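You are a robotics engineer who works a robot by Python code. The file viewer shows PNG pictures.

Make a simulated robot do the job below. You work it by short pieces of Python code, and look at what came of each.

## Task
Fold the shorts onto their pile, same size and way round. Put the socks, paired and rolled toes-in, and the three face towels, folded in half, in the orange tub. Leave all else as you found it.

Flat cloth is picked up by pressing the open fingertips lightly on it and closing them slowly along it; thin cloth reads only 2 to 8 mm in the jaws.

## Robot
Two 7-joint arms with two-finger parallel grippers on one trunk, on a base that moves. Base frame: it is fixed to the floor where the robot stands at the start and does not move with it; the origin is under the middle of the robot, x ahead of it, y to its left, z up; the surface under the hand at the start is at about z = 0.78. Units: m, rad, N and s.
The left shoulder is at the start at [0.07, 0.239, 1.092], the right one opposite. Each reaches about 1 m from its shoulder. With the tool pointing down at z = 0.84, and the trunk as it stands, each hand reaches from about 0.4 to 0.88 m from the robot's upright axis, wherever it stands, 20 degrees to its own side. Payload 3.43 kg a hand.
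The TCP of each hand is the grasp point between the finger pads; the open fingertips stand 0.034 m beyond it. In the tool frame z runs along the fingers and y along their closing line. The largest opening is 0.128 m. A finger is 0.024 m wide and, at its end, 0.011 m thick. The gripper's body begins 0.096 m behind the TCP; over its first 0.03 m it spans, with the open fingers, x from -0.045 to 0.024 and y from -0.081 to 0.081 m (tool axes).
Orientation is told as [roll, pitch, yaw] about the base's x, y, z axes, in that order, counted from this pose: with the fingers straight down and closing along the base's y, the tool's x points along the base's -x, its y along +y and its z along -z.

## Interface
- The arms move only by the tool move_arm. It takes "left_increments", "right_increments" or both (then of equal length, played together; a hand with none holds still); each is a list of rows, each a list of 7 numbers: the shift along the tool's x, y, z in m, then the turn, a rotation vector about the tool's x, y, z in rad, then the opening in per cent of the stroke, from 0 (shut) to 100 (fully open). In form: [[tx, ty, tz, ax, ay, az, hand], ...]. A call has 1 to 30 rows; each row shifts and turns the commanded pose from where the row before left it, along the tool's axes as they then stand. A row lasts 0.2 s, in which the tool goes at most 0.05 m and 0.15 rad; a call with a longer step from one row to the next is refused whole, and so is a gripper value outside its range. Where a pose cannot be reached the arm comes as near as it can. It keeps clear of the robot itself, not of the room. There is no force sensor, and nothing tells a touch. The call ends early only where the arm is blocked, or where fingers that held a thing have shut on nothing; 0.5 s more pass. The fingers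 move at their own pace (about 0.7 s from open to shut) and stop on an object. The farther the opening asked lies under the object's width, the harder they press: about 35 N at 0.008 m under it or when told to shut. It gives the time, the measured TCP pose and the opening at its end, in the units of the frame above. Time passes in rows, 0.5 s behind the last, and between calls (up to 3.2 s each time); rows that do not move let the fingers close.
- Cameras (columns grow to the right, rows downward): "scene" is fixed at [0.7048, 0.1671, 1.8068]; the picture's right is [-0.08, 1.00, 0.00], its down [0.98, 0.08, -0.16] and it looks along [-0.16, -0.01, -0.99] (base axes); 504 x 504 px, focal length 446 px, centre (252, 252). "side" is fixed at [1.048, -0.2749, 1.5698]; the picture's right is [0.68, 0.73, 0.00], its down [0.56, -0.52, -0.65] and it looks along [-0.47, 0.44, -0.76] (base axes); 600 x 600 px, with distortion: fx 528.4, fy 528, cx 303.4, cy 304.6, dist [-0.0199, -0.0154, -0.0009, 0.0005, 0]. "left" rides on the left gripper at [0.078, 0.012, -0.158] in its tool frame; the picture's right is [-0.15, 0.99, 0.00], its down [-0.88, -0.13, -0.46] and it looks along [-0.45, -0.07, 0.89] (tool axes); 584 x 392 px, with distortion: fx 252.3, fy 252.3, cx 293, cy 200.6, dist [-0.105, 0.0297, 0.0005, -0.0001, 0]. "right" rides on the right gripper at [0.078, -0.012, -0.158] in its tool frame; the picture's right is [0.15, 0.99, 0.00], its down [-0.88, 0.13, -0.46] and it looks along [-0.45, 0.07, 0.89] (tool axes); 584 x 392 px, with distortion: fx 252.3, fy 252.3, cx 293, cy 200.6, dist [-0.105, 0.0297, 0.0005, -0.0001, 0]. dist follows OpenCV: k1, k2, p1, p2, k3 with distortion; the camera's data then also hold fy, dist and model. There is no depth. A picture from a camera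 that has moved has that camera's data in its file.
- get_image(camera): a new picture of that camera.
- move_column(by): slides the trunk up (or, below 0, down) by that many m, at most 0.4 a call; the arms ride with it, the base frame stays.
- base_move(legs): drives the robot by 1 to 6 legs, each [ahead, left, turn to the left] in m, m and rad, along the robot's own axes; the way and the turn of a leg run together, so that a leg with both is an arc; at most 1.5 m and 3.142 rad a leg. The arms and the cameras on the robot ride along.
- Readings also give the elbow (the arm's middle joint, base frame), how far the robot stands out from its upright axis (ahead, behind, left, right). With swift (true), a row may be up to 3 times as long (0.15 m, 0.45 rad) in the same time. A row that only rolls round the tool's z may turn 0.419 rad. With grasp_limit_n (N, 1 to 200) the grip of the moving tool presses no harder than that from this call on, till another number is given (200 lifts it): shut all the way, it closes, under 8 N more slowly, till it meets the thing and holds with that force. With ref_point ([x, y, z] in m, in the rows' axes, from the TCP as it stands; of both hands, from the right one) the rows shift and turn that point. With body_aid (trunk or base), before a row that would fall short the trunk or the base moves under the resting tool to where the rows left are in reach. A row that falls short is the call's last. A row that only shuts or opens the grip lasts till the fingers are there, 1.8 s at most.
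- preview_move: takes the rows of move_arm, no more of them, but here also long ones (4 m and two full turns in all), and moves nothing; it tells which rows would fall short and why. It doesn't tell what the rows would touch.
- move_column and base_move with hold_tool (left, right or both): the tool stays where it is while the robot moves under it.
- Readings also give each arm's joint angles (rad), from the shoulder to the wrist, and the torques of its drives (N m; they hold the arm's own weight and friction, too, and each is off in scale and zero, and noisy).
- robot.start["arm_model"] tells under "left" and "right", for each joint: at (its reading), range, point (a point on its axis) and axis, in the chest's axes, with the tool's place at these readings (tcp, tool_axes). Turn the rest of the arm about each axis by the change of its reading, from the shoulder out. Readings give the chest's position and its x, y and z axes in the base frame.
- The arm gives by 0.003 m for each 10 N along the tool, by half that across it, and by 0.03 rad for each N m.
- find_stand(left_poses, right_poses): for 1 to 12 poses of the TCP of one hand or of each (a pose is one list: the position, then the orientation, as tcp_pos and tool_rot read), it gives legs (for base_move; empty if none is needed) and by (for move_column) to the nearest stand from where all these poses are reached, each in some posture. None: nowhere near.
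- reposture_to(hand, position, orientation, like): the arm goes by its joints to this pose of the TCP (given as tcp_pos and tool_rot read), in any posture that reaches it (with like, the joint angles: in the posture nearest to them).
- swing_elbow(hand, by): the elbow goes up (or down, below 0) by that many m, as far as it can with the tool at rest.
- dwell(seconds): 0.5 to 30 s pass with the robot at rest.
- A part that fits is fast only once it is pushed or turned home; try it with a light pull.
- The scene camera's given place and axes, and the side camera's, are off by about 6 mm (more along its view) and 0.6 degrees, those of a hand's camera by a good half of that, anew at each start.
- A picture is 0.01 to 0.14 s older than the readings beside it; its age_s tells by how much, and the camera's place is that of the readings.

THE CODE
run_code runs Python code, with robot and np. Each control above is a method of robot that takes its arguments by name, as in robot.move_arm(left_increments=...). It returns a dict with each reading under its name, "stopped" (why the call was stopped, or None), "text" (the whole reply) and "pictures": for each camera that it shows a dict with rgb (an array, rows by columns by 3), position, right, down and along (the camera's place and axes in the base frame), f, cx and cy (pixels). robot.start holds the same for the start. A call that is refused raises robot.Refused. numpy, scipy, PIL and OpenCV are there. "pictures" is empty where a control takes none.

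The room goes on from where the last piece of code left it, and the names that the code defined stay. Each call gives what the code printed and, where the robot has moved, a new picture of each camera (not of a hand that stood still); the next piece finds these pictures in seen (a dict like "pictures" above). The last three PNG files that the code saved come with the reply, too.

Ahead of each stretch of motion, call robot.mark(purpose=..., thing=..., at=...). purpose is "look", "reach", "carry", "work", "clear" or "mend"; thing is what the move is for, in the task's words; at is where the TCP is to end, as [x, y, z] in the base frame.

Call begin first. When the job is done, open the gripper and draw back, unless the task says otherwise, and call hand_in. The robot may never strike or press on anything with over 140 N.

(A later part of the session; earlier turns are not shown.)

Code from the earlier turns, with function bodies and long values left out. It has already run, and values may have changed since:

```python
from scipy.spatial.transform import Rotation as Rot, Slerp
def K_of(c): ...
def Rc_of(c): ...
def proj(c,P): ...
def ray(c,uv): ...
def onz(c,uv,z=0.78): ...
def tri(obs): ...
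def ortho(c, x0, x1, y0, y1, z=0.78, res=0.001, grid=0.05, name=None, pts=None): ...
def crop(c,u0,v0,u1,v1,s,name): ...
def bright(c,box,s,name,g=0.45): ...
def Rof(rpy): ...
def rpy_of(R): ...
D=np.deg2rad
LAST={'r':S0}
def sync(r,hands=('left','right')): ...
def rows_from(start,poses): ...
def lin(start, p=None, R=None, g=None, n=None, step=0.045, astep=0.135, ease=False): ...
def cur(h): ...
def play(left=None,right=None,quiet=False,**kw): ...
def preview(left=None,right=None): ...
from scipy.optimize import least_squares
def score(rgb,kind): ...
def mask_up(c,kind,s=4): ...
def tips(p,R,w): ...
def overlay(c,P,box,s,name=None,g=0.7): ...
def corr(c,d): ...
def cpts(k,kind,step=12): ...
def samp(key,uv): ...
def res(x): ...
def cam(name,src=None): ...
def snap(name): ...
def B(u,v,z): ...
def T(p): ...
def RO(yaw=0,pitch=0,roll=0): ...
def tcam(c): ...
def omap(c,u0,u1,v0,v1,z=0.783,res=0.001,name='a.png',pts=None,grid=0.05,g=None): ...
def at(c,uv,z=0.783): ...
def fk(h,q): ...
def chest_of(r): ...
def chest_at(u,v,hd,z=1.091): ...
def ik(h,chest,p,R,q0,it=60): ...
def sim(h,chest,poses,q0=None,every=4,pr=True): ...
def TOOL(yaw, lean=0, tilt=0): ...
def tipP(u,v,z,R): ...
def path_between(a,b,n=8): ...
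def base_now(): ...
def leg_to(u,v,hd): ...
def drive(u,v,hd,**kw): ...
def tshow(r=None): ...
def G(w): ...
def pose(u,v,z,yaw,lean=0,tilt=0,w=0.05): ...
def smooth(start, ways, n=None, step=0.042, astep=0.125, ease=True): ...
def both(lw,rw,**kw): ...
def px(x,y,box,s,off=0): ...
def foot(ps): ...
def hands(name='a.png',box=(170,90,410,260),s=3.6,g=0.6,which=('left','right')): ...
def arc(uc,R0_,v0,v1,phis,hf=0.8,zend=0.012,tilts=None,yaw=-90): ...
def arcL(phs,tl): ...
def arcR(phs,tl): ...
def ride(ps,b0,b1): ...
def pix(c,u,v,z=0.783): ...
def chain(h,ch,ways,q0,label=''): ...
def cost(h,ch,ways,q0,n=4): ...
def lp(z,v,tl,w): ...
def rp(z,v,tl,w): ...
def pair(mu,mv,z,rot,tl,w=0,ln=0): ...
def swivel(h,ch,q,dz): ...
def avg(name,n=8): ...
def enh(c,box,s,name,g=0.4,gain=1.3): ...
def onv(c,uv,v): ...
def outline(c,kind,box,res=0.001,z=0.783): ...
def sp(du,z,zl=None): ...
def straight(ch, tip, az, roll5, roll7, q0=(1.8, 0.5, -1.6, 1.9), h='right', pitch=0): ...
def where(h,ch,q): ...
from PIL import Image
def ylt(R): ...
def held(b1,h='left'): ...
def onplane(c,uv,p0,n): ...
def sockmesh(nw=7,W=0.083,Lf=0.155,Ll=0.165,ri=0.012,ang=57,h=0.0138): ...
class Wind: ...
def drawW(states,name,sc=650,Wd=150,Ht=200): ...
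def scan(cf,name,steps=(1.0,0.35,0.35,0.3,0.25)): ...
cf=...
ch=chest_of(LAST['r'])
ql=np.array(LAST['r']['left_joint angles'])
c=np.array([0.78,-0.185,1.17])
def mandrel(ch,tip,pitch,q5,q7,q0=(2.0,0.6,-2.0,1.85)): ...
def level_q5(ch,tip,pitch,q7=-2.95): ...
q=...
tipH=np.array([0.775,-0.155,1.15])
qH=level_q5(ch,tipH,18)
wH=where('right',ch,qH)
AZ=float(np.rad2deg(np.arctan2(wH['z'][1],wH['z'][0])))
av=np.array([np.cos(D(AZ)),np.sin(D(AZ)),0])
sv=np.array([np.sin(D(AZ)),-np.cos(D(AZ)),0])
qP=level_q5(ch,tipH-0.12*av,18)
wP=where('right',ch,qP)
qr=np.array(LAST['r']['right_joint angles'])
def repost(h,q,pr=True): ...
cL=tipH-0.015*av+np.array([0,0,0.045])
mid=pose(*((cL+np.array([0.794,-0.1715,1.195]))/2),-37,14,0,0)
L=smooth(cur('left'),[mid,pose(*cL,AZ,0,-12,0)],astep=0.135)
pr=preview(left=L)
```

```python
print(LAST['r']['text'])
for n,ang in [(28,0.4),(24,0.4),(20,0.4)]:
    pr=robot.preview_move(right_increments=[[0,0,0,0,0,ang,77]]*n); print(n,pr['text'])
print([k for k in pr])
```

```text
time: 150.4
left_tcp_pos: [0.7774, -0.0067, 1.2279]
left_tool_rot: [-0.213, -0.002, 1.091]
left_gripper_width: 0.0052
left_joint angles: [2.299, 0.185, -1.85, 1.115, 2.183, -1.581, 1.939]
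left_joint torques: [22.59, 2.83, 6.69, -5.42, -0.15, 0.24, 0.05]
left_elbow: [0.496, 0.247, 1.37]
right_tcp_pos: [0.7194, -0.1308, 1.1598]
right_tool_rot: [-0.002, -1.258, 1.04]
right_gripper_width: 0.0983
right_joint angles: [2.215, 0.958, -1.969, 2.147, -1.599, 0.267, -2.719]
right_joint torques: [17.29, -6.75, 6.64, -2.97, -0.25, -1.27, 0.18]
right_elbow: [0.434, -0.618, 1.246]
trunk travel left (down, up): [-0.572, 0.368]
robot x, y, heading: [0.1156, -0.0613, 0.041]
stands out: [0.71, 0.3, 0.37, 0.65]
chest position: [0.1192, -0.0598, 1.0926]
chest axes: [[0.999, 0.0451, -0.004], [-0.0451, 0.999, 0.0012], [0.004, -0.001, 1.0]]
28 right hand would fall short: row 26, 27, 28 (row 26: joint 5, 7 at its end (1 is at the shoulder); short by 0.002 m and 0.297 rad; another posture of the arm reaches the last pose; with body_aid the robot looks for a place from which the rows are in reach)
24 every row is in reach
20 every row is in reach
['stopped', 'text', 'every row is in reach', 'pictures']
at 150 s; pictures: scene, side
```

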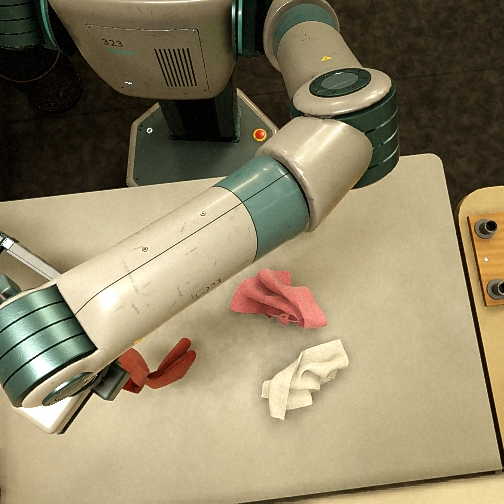

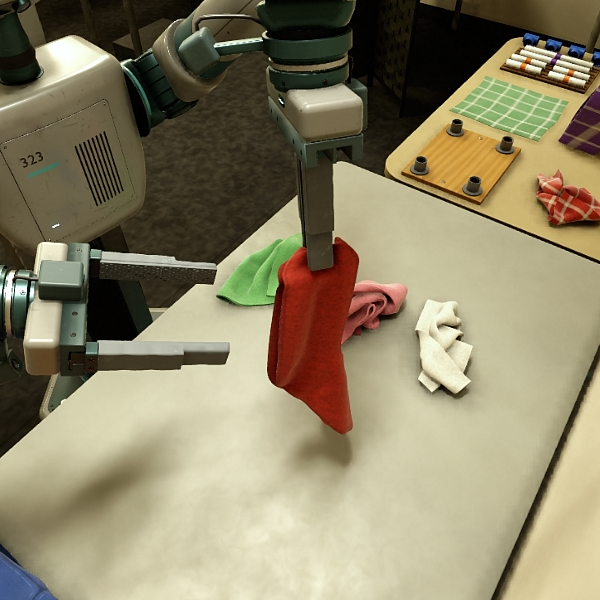

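```python
cs=avg('side',4); tipL=np.array([0.7658,-0.1674,1.1947])
box=(250,210,390,350); 
P=[B(*(tipL+a*av+[0,0,z]+0.004*sv)) for a in (-0.05,-0.04,-0.02,0,0.02,0.04,0.05) for z in (0.02,0,-0.022,-0.05)]
overlay(cs,np.array(P),box,6,'a.png',g=0.6)
cr=avg('right',4); enh(cr,(240,120,350,270),6,'b.png',g=0.5,gain=1.3)
```

```text
at 150 s; pictures: a.png, b.png
```

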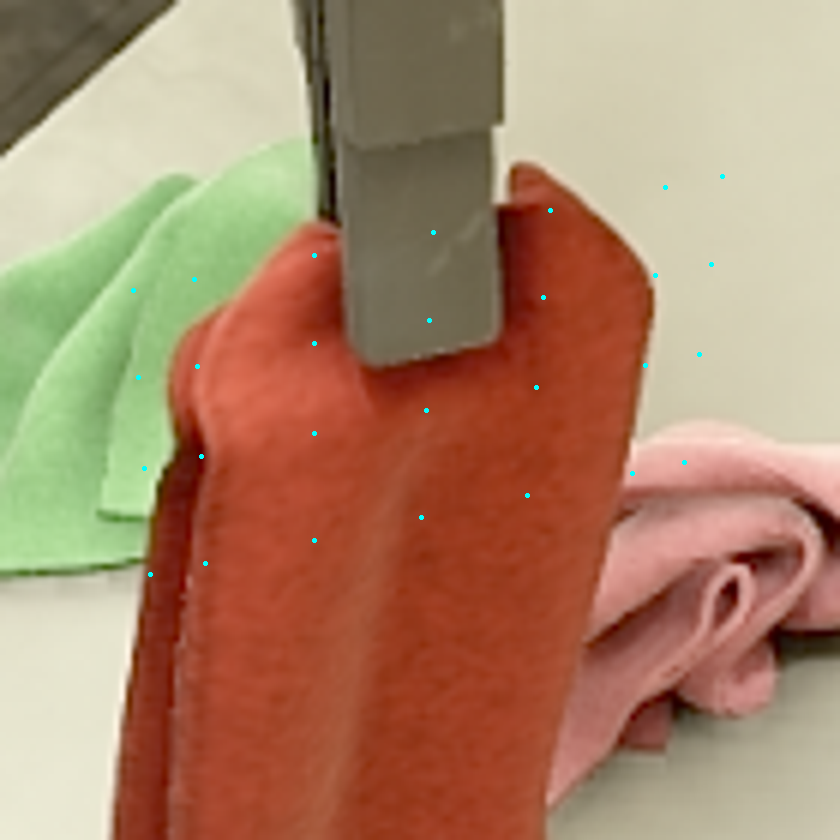

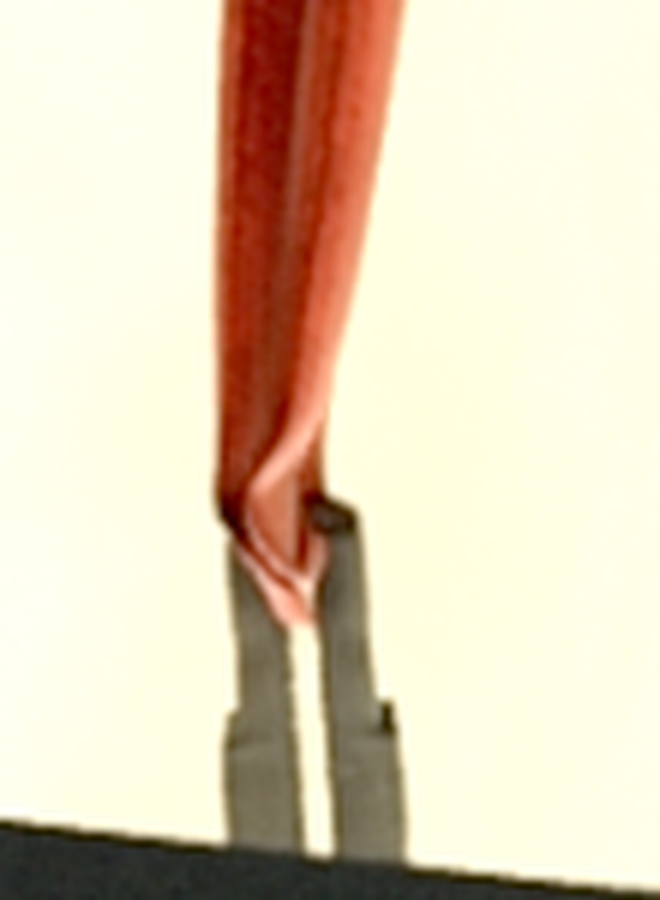

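```python
tipH=tipL+0.007*av+0.001*sv+np.array([0,0,-0.0265])
PH=pose(*tipH,AZ,72,0,0.05)
robot.mark(purpose='reach',thing='toes of the socks',at=list(map(float,PH[0])))
Rr=smooth(cur('right'),[PH],step=0.03)
Rr+=lin(PH,g=G(0.02),n=2)+lin((PH[0],PH[1],G(0.02)),g=0,n=3)+[(PH[0],PH[1],0)]*2
pr=preview(right=Rr)
if 'every row' in pr['text']:
    r=play(right=Rr,quiet=True,grasp_limit_n=20); tshow()
    cs=avg('side',3); enh(cs,(200,190,400,390),4.5,'a.png',g=0.6,gain=1.25)
```

```text
every row is in reach
t 160.1 stopped None base [ 0.101 -0.083 -9.251] chest z 1.0924
  left tip [ 0.7656 -0.1666  1.195 ] ylt [ 50.9   0.1 -12. ] w 0.0055 err mm [0.  0.1 0. ] q [ 2.3   0.18 -1.85  1.11  2.18 -1.58  1.94] elb [0.54 0.14 1.37] tq [22.3, 1.59, 6.97, -5.48]
  right tip [ 0.7715 -0.1628  1.1686] ylt [50.6 71.9  0.3] w 0.0044 err mm [ 0.5 -0.1  0.5] q [ 2.14  0.69 -1.9   1.91 -1.49  0.24 -2.78] elb [ 0.39 -0.62  1.27] tq [21.65, -3.98, 8.57, -3.26]
at 160 s; pictures: scene, right, side, a.png
```

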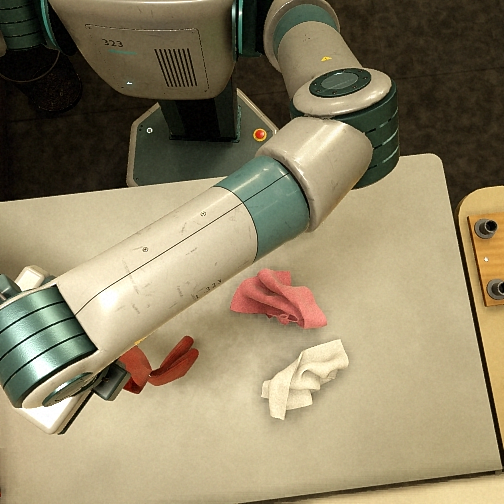

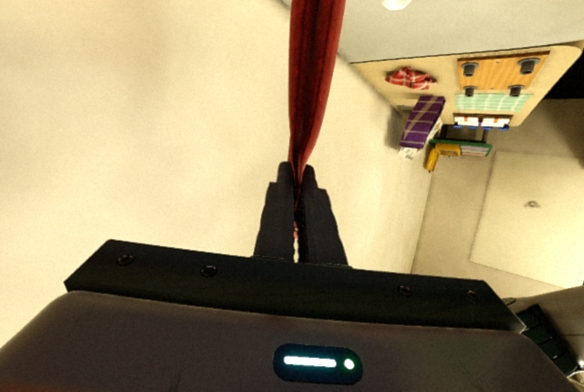

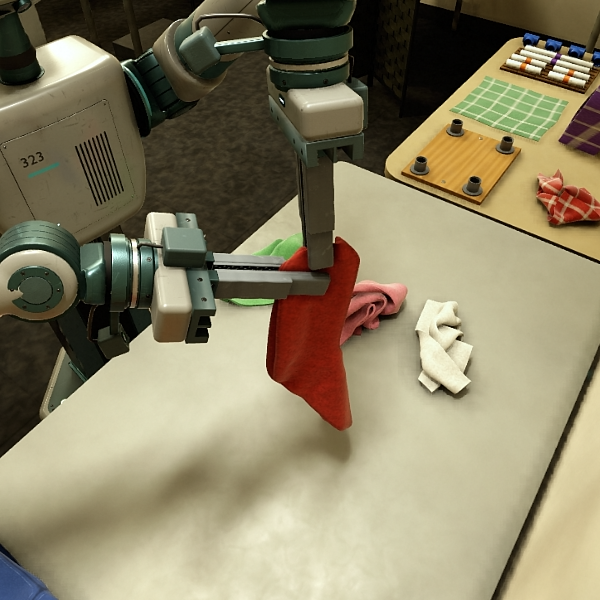

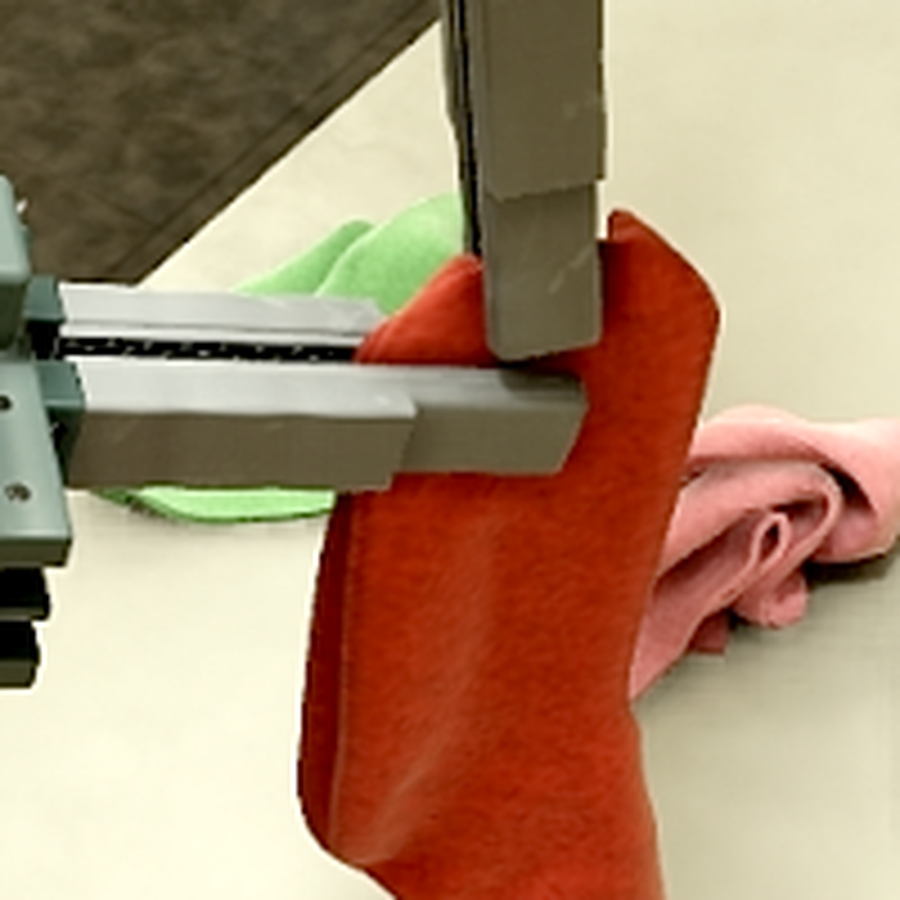

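```python
def rolls(start,angs):
    p,R,g=start; out=[]; t=0
    for a in angs:
        t+=a; out.append((p.copy(),R@Rot.from_rotvec([0,0,t]).as_matrix(),g))
    return out
def prof(total,n):
    w=np.minimum(1,np.minimum(np.arange(n)+1.,n-np.arange(n))/3.); return total*w/w.sum()
l0=cur('left')
L=lin(l0,g=G(0.035),n=2)
up=pose(*(tipL+np.array([0,0,0.055])-0.012*sv+0.01*av),AZ-8,0,-14,0.05)
sb=tipH+0.035*av-0.125*sv+np.array([0,0,0.04])
mid=pose(*(tipL+np.array([0,0,0.07])-0.07*sv+0.04*av),AZ-90,32,0,0.065)
SB=pose(*sb,AZ-180,0,50,0.08)
L+=smooth(L[-1],[up,mid,SB],astep=0.14)
print(len(L))
n0=7
Rr=[cur('right')]*n0+rolls(cur('right'),prof(2*np.pi,len(L)-n0))
robot.mark(purpose='work',thing='paired socks (rolling from the toes)',at=list(map(float,cur('right')[0])))
pr=preview(left=L[:30],right=Rr[:30])
if 'every row' in pr['text']:
    r=play(left=L,right=Rr,quiet=True); tshow()
    cs=snap('side'); enh(cs,(200,190,440,450),3.6,'a.png',g=0.6,gain=1.25)
```

```text
29
every row is in reach
t 167.7 stopped None base [ 0.101 -0.083 -9.251] chest z 1.0908
  left tip [ 0.6955 -0.0577  1.2077] ylt [-1.289e+02 -1.000e-01  4.990e+01] w 0.079 err mm [-0.2 -1.  -0.5] q [ 2.23  0.82 -1.49  2.11  1.59 -1.23 -0.66] elb [0.5  0.4  1.29] tq [15.52, -5.42, 8.05, -5.81]
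  right tip [ 0.7705 -0.1616  1.1682] ylt [51.2 71.8 -0.1] w 0.0042 err mm [-0.5  1.   0.1] q [ 2.44  0.54 -2.35  1.91  1.28  0.12  0.89] elb [ 0.36 -0.57  1.36] tq [20.18, -2.7, 5.82, -5.47]
at 168 s; pictures: scene, left, side, a.png
```

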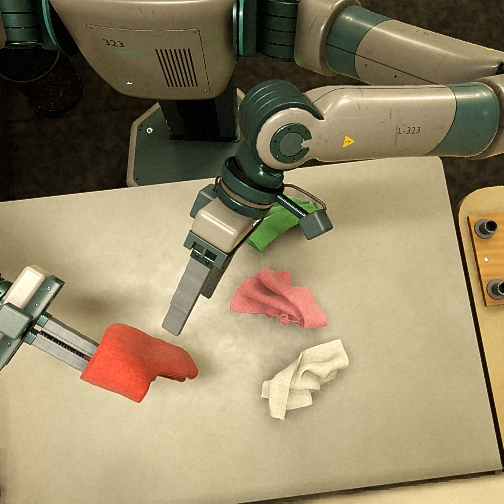

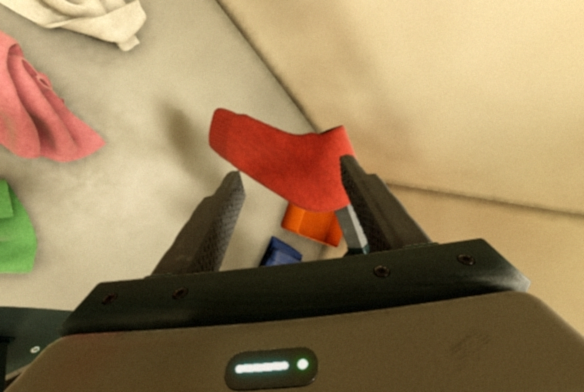

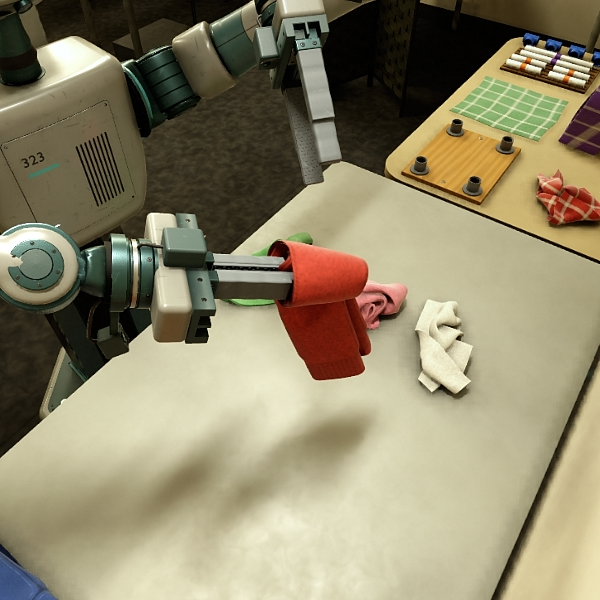

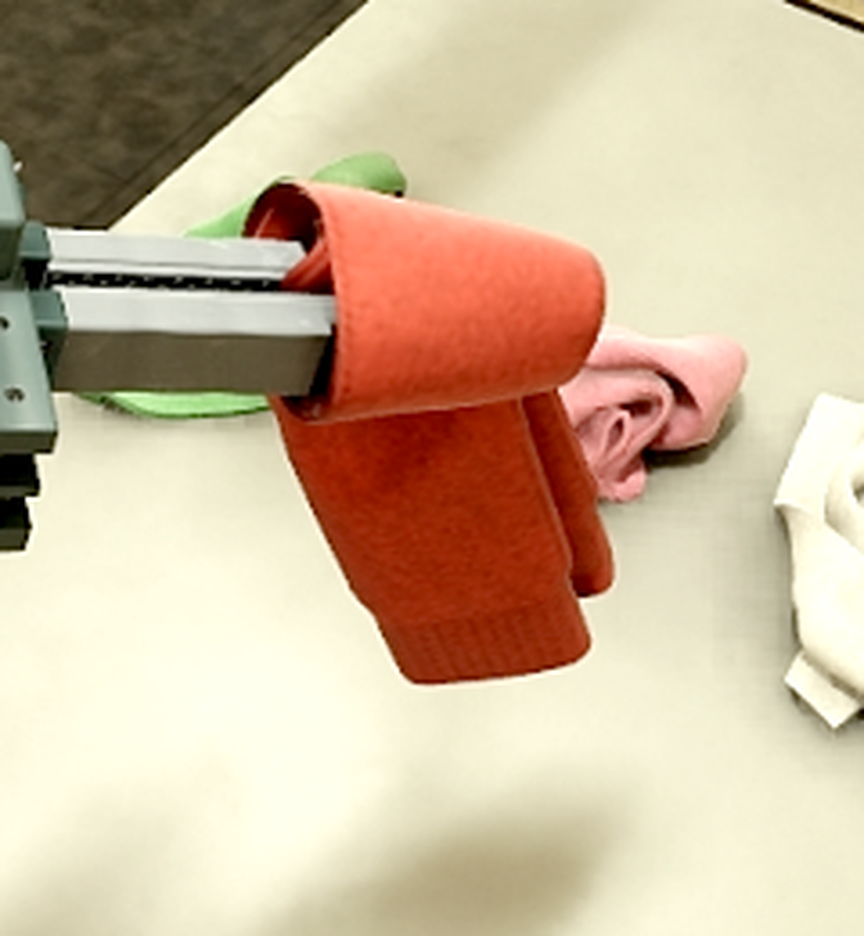

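```python
cs=avg('side',3); cc=avg('scene',3); cl=avg('left',3)
def axpts(ps,As,Rs,n=12):
    p,R,g=ps; t=p+R[:,2]*0.034; return np.array([t+R[:,2]*a+r*(R[:,0]*np.cos(f)+R[:,1]*np.sin(f)) for a,r in zip(As,Rs) for f in np.linspace(0,2*np.pi,n,endpoint=False)])
P=axpts(cur('right'),[-0.05,0,0.03],[0.028,0.0,0.02])
a=overlay(cc,P,(60,300,220,420),5,g=0.7); b=overlay(cl,P,(190,90,390,240),4,g=0.7)
Image.fromarray(np.hstack([a,b])).save('a.png')
overlay(cs,P,(240,220,400,390),5,'b.png',g=0.6)
for nm,ob in [('cuff tip side',[(cl,(214,108)),(cc,(198,376))]),('cuff outer',[(cs,(369,350)),(cc,(198,376))])]:
    p,e=tri(ob); d=T(p)-tipH; print(nm,'a %.3f s %.3f z %.3f'%(d@av,d@sv,d[2]),e)
ch=chest_of(LAST['r'])
for z,pt in [(1.13,0),(1.10,-3),(1.06,-5),(1.03,-5)]:
    q=mandrel(ch,np.array([0.775,-0.165,z]),pt,2.8,2.9); w=where('right',ch,q)
    print(z,pt,q.round(2),'az',np.rad2deg(np.arctan2(w['z'][1],w['z'][0])).round(1),w['elb'],w['x'],w['y'])
```

```text
cuff tip side a 0.082 s -0.025 z -0.197 [0.0004, 0.0004]
cuff outer a 0.080 s -0.026 z -0.196 [0.002, 0.002]
1.13 0 [ 1.69  0.77 -1.62  1.92  2.8   0.    2.9 ] az 56.5 [ 0.41 -0.65  1.13] [ 0.65 -0.43  0.62] [ 0.52 -0.34 -0.78]
1.1 -3 [ 1.5   0.77 -1.49  1.92  2.8   0.    2.9 ] az 56.6 [ 0.41 -0.65  1.07] [ 0.7  -0.49  0.52] [ 0.46 -0.25 -0.85]
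1.06 -5 [ 1.32  0.76 -1.37  1.92  2.8   0.    2.9 ] az 55.9 [ 0.41 -0.65  1.01] [ 0.74 -0.54  0.4 ] [ 0.38 -0.16 -0.91]
1.03 -5 [ 1.23  0.75 -1.33  1.91  2.8   0.    2.9 ] az 55.3 [ 0.4  -0.64  0.98] [ 0.76 -0.56  0.34] [ 0.33 -0.13 -0.94]
at 169 s; pictures: a.png, b.png
```

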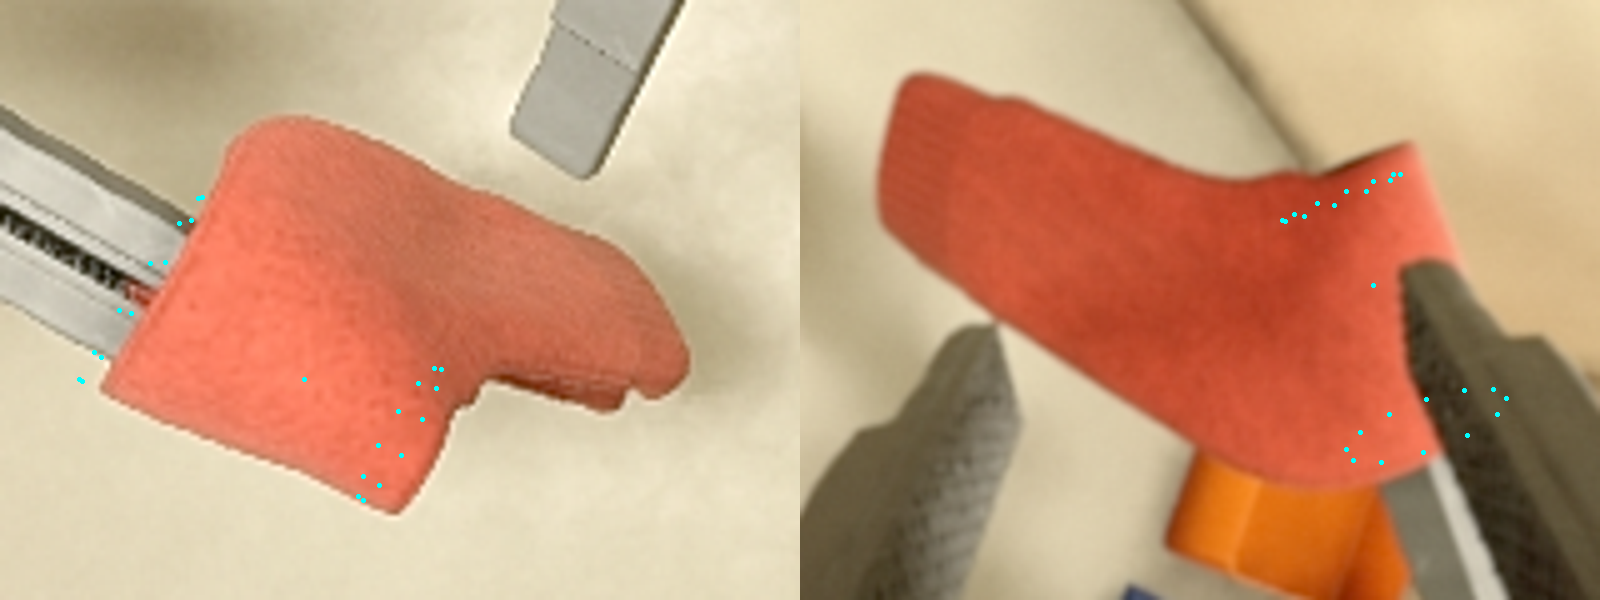

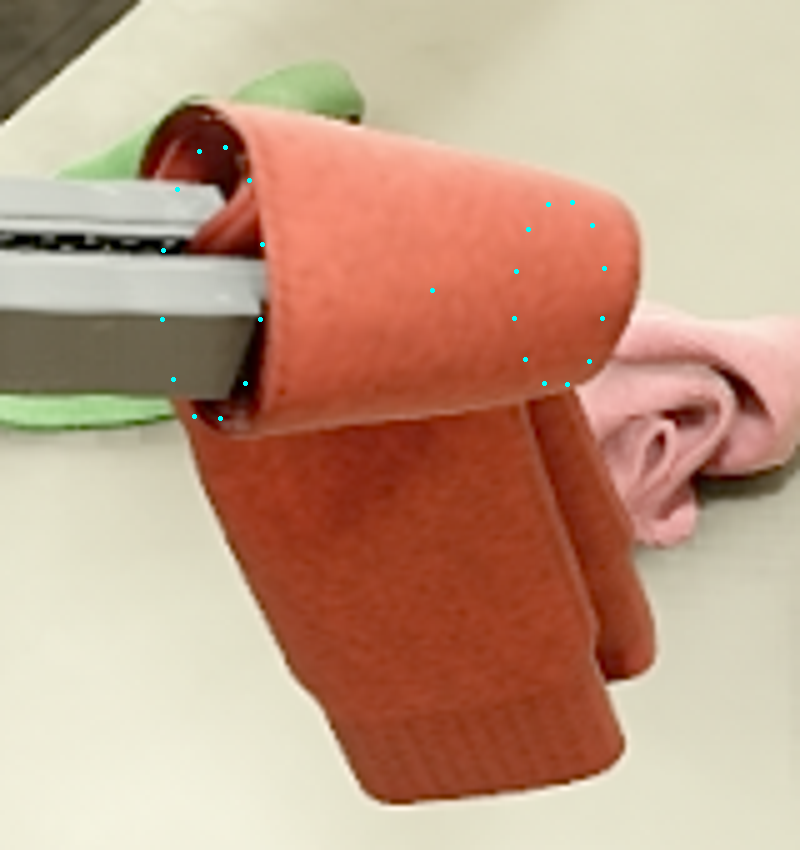

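```python
def mpose(tip,pitch,roll,g=0):
    q=mandrel(chest_of(LAST['r']),np.array(tip),pitch,0,0); w=where('right',chest_of(LAST['r']),q)
    az=float(np.rad2deg(np.arctan2(w['z'][1],w['z'][0])))
    R=TOOL(az,90-pitch,0)@Rot.from_rotvec([0,0,roll]).as_matrix()
    return (tipP(*tip,R),R,g),az
tipM=np.array([0.775,-0.165,1.14])
P1,az1=mpose(tipM,-10,0.7); print(az1)
Rr=smooth(cur('right'),[P1],astep=0.11)
pr=preview(right=Rr)
def look3():
    cs=snap('side'); cc=snap('scene'); cl=snap('left')
    P=axpts(cur('right'),[-0.05,0,0.035],[0.03,0.0,0.022])
    a=overlay(cc,P,(60,295,220,425),4.6,g=0.7); b=overlay(cl,P,(190,90,390,240),3.987,g=0.7)
    h=min(a.height,b.height)
    Image.fromarray(np.hstack([np.array(a)[:h],np.array(b)[:h]])).save('a.png')
    c0=proj(cs,P).mean(0).astype(int); overlay(cs,P,(c0[0]-85,c0[1]-70,c0[0]+85,c0[1]+110),4.5,'b.png',g=0.6)
if 'every row' in pr['text']:
    r=play(right=Rr,quiet=True); tshow(); look3()
```

```text
56.551889564062236
every row is in reach
t 171.5 stopped None base [ 0.101 -0.083 -9.251] chest z 1.0912
  left tip [ 0.6955 -0.058   1.2077] ylt [-1.289e+02 -1.000e-01  4.990e+01] w 0.079 err mm [-0.3 -1.3 -0.5] q [ 2.23  0.82 -1.49  2.11  1.59 -1.23 -0.66] elb [0.5  0.4  1.29] tq [16.01, -4.67, 7.97, -5.73]
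  right tip [ 0.7747 -0.1651  1.1395] ylt [-45.4  49.1 105.2] w 0.0043 err mm [-0.5 -0.  -0.4] q [ 1.83  0.74 -1.92  1.94  1.71  0.4   0.67] elb [ 0.42 -0.64  1.17] tq [21.99, -1.67, 8.14, -1.26]
at 172 s; pictures: scene, right, side, a.png, b.png
```

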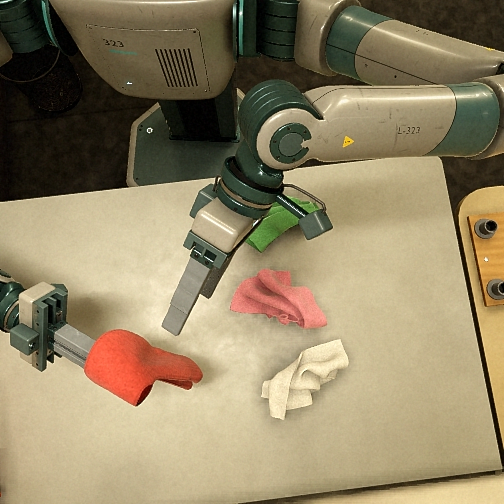

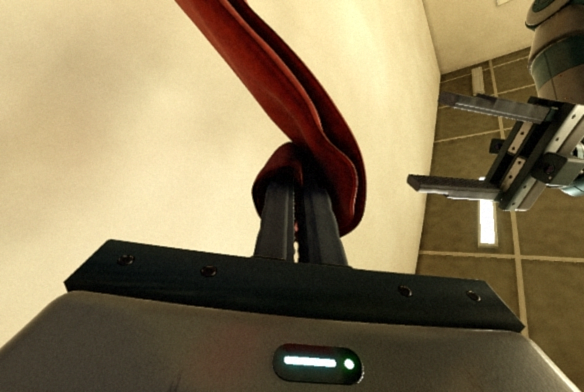

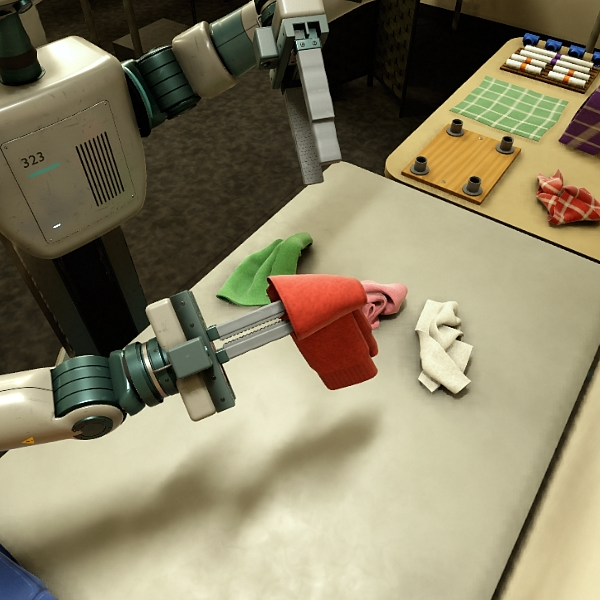

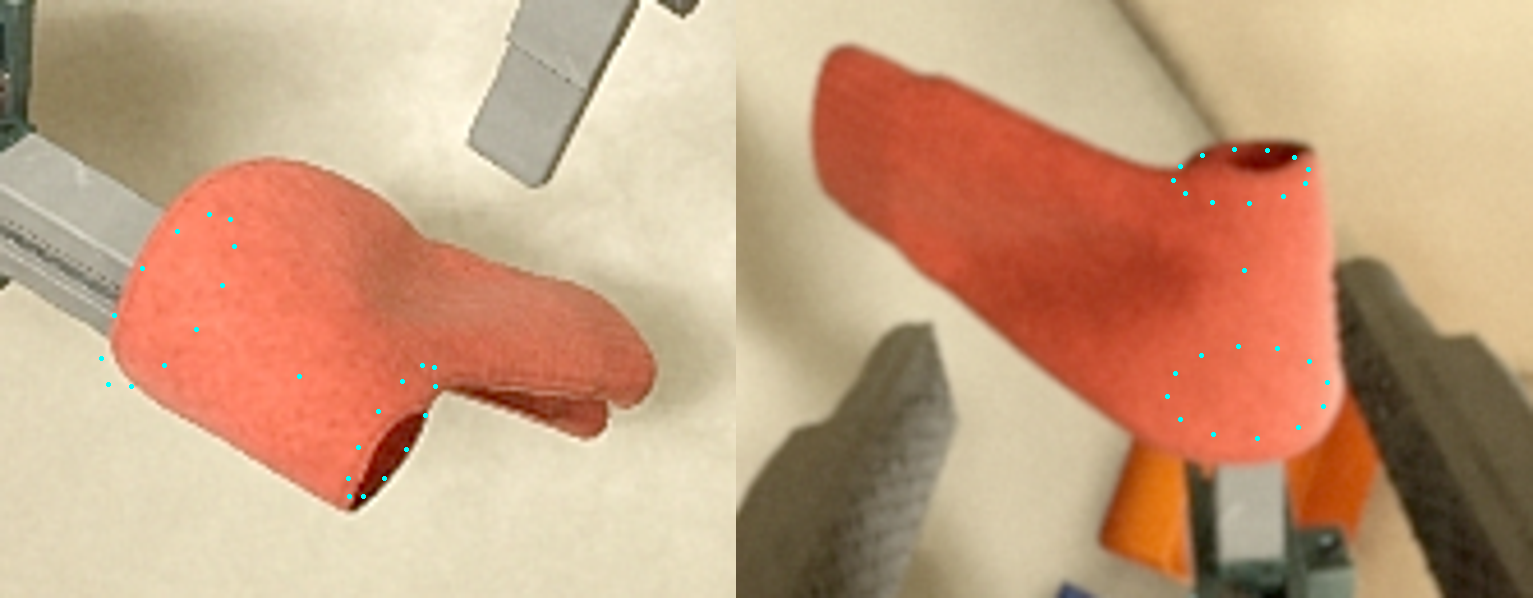

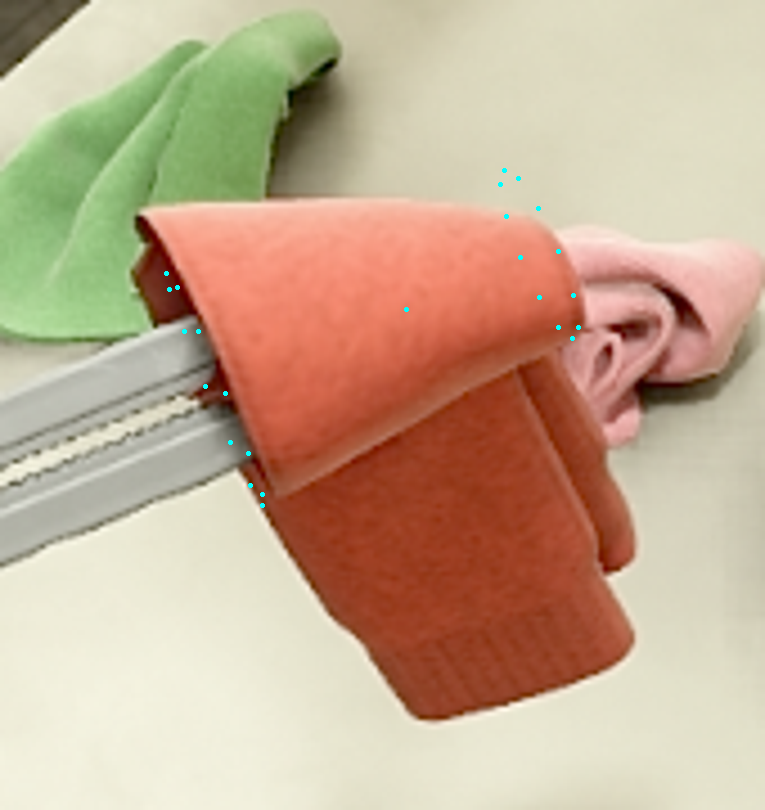

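```python
Rr=rolls(cur('right'),prof(1.9,10))
pr=preview(right=Rr)
if 'every row' in pr['text']:
    r=play(right=Rr,quiet=True); tshow(); look3()
    pr=robot.preview_move(right_increments=[[0,0,0,0,0,0.15,0]]*24); print(pr['text'])
```

```text
every row is in reach
t 174.4 stopped None base [ 0.101 -0.083 -9.251] chest z 1.091
  left tip [ 0.6956 -0.0581  1.2078] ylt [-1.289e+02 -1.000e-01  4.990e+01] w 0.079 err mm [-0.2 -1.4 -0.4] q [ 2.23  0.82 -1.49  2.11  1.59 -1.23 -0.66] elb [0.5  0.4  1.29] tq [15.81, -5.36, 7.84, -5.75]
  right tip [ 0.7745 -0.1653  1.1394] ylt [-17.7 -57.4 108.8] w 0.0043 err mm [-0.6 -0.2 -0.6] q [ 1.69  0.77 -1.72  1.93  1.69  0.27  2.53] elb [ 0.41 -0.65  1.13] tq [21.94, -0.63, 8.52, -0.61]
right hand would fall short: row 13, 14, 15, 16, 17, 18, 19, 20, 21, 22, 23, 24 (row 13: joint 5, 7 at its end (1 is at the shoulder); short by 0.002 m and 0.157 rad; another posture of the arm reaches the last pose; with body_aid the robot looks for a place from which the rows are in reach)
at 175 s; pictures: scene, right, side, a.png, b.png
```

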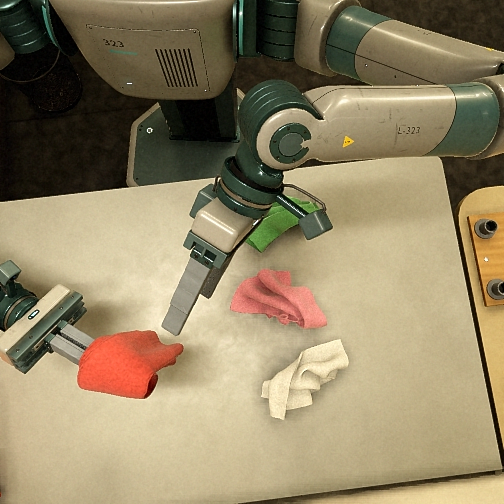

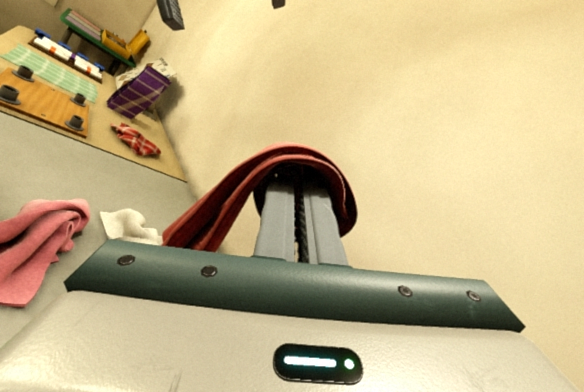

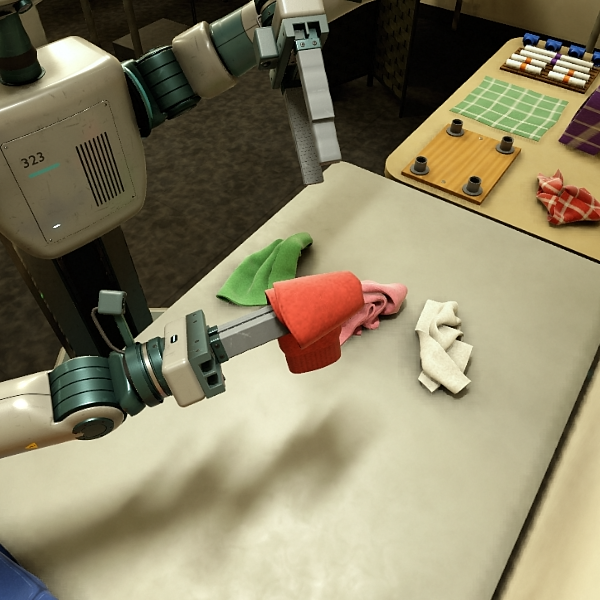

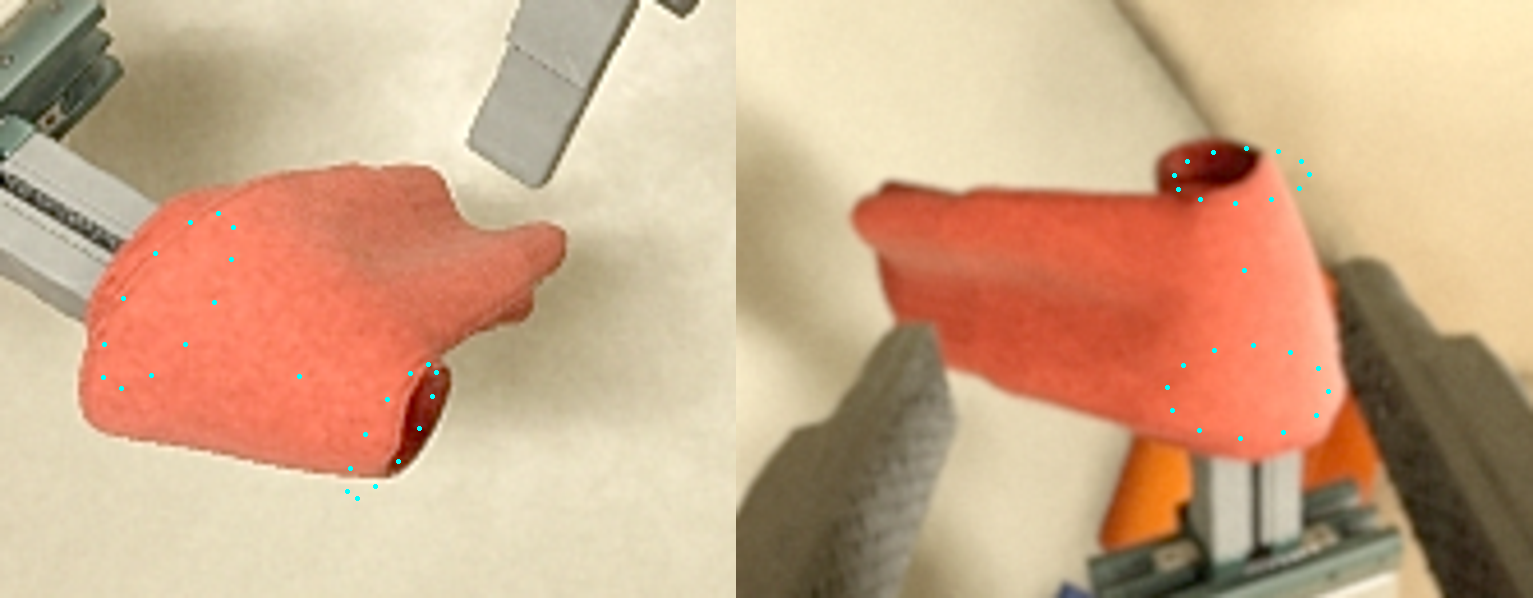

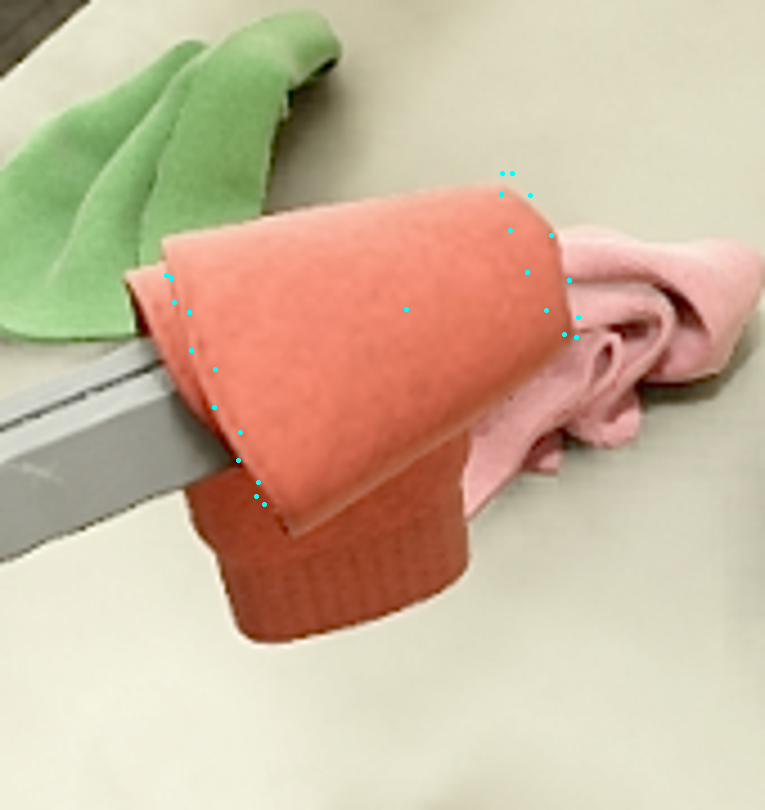

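```python
tipM=np.array([0.775,-0.165,1.07])
best=None
for tot in (4.5,4.4,4.3,4.2):
    P1,az1=mpose(tipM,-5,tot)
    Rr=smooth(cur('right'),[P1],astep=0.14)
    pr=preview(right=Rr)
    if 'every row' in pr['text']: best=tot; break
print(best,az1,len(Rr))
if best:
    P1,az1=mpose(tipM,-5,best-0.05); Rr=smooth(cur('right'),[P1],astep=0.14)
    r=play(right=Rr,quiet=True); tshow(); look3()
```

```text
right hand would fall short: row 16 (row 16: joint 5, 7 at its end (1 is at the shoulder); short by 0.001 m and 0.052 rad; another posture of the arm reaches the last pose; with body_aid the robot looks for a place from which the rows are in reach)
every row is in reach
4.4 56.13442381254051 15
t 179.3 stopped None base [ 0.101 -0.083 -9.251] chest z 1.0914
  left tip [ 0.6956 -0.058   1.2077] ylt [-1.289e+02 -1.000e-01  4.990e+01] w 0.079 err mm [-0.2 -1.3 -0.5] q [ 2.23  0.82 -1.49  2.11  1.59 -1.23 -0.66] elb [0.5  0.4  1.29] tq [15.84, -5.02, 8.05, -5.68]
  right tip [ 0.774  -0.1648  1.0696] ylt [143.9 -20.8 -95.1] w 0.0043 err mm [-1.2  0.3 -0.2] q [ 1.36  0.77 -1.4   1.94  2.75  0.02  3.03] elb [ 0.41 -0.65  1.03] tq [22.73, 3.19, 8.32, 1.76]
at 179 s; pictures: scene, right, side, a.png, b.png
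```

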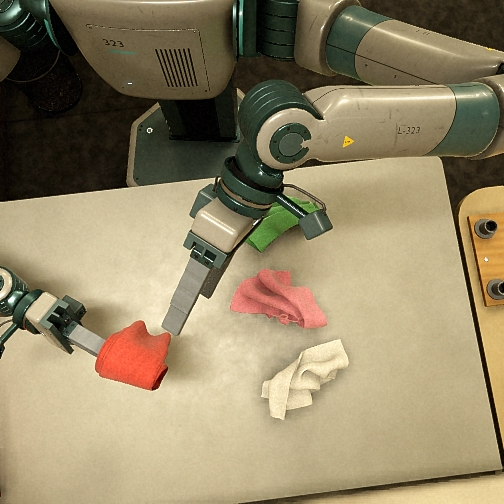

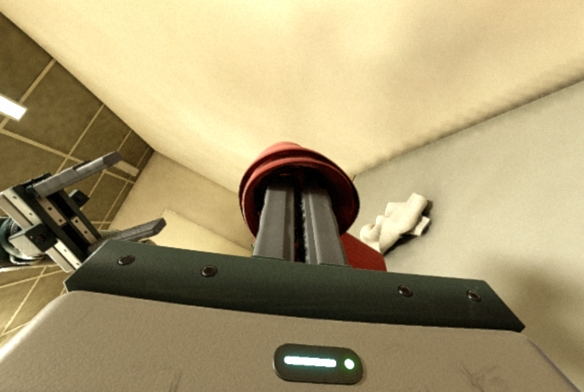

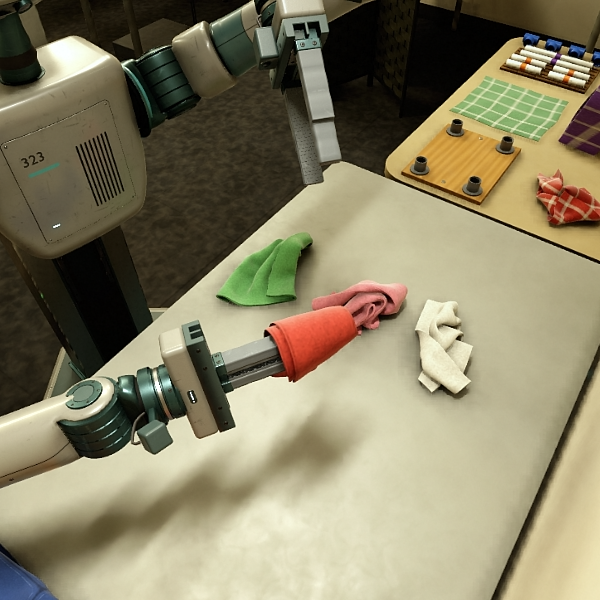

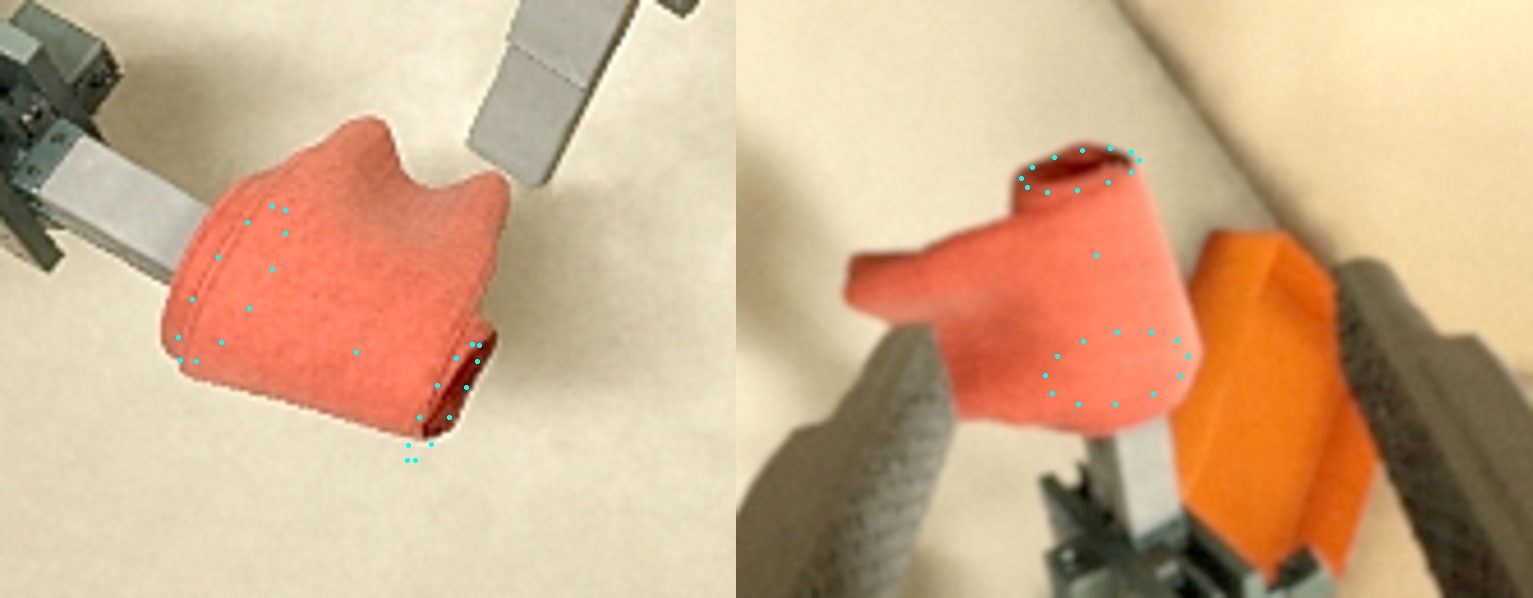

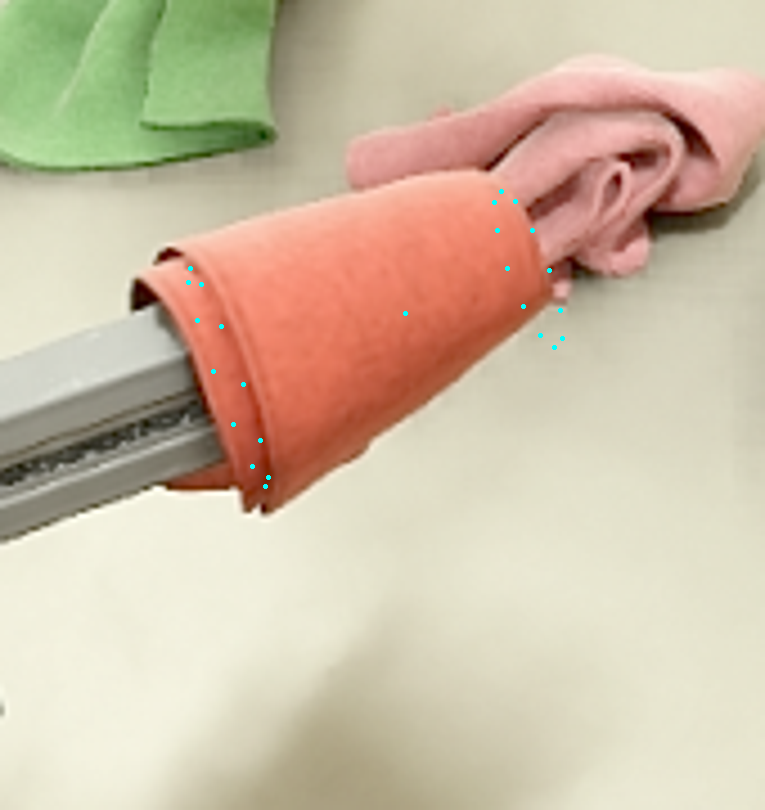

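```python
pR,RR,_=cur('right'); axR=T(pR+RR[:,2])-T(pR); tR=T(pR+RR[:,2]*0.034)
AZ=float(np.rad2deg(np.arctan2(axR[1],axR[0]))); av=np.array([np.cos(D(AZ)),np.sin(D(AZ)),0]); sv=np.array([np.sin(D(AZ)),-np.cos(D(AZ)),0])
ctr=tR+0.020*axR-0.004*sv+np.array([0,0,0.003])
RL=TOOL(AZ-180,3,20); fd=T(RL[:,2])
GR=pose(*(ctr+0.02*fd),AZ-180,3,20,0.078)
PRE=pose(*(ctr-0.04*fd+0.004*axR),AZ-180,3,26,0.08)
robot.mark(purpose='reach',thing='rolled socks',at=list(map(float,GR[0])))
L=smooth(cur('left'),[PRE,GR],step=0.03)
L+=lin(GR,g=0,n=6)+[(GR[0],GR[1],0)]*2
pr=preview(left=L)
if 'every row' in pr['text']:
    r=play(left=L,quiet=True,grasp_limit_n=10); tshow(); look3()
```

```text
every row is in reach
t 185.9 stopped None base [ 0.101 -0.083 -9.251] chest z 1.0919
  left tip [ 0.7867 -0.1521  1.0549] ylt [-123.9    3.1   19.6] w 0.0365 err mm [-1.  -1.3 -1. ] q [ 2.    0.4  -1.64  1.54  1.78 -1.39 -0.85] elb [0.59 0.22 1.26] tq [25.1, -0.02, 10.67, -4.59]
  right tip [ 0.7756 -0.1668  1.0704] ylt [143.8 -20.8 -95.3] w 0.0043 err mm [ 0.4 -1.7  0.5] q [ 1.35  0.77 -1.39  1.94  2.75  0.02  3.03] elb [ 0.41 -0.65  1.03] tq [21.25, 0.47, 7.04, 4.21]
at 186 s; pictures: scene, left, side, a.png, b.png
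```

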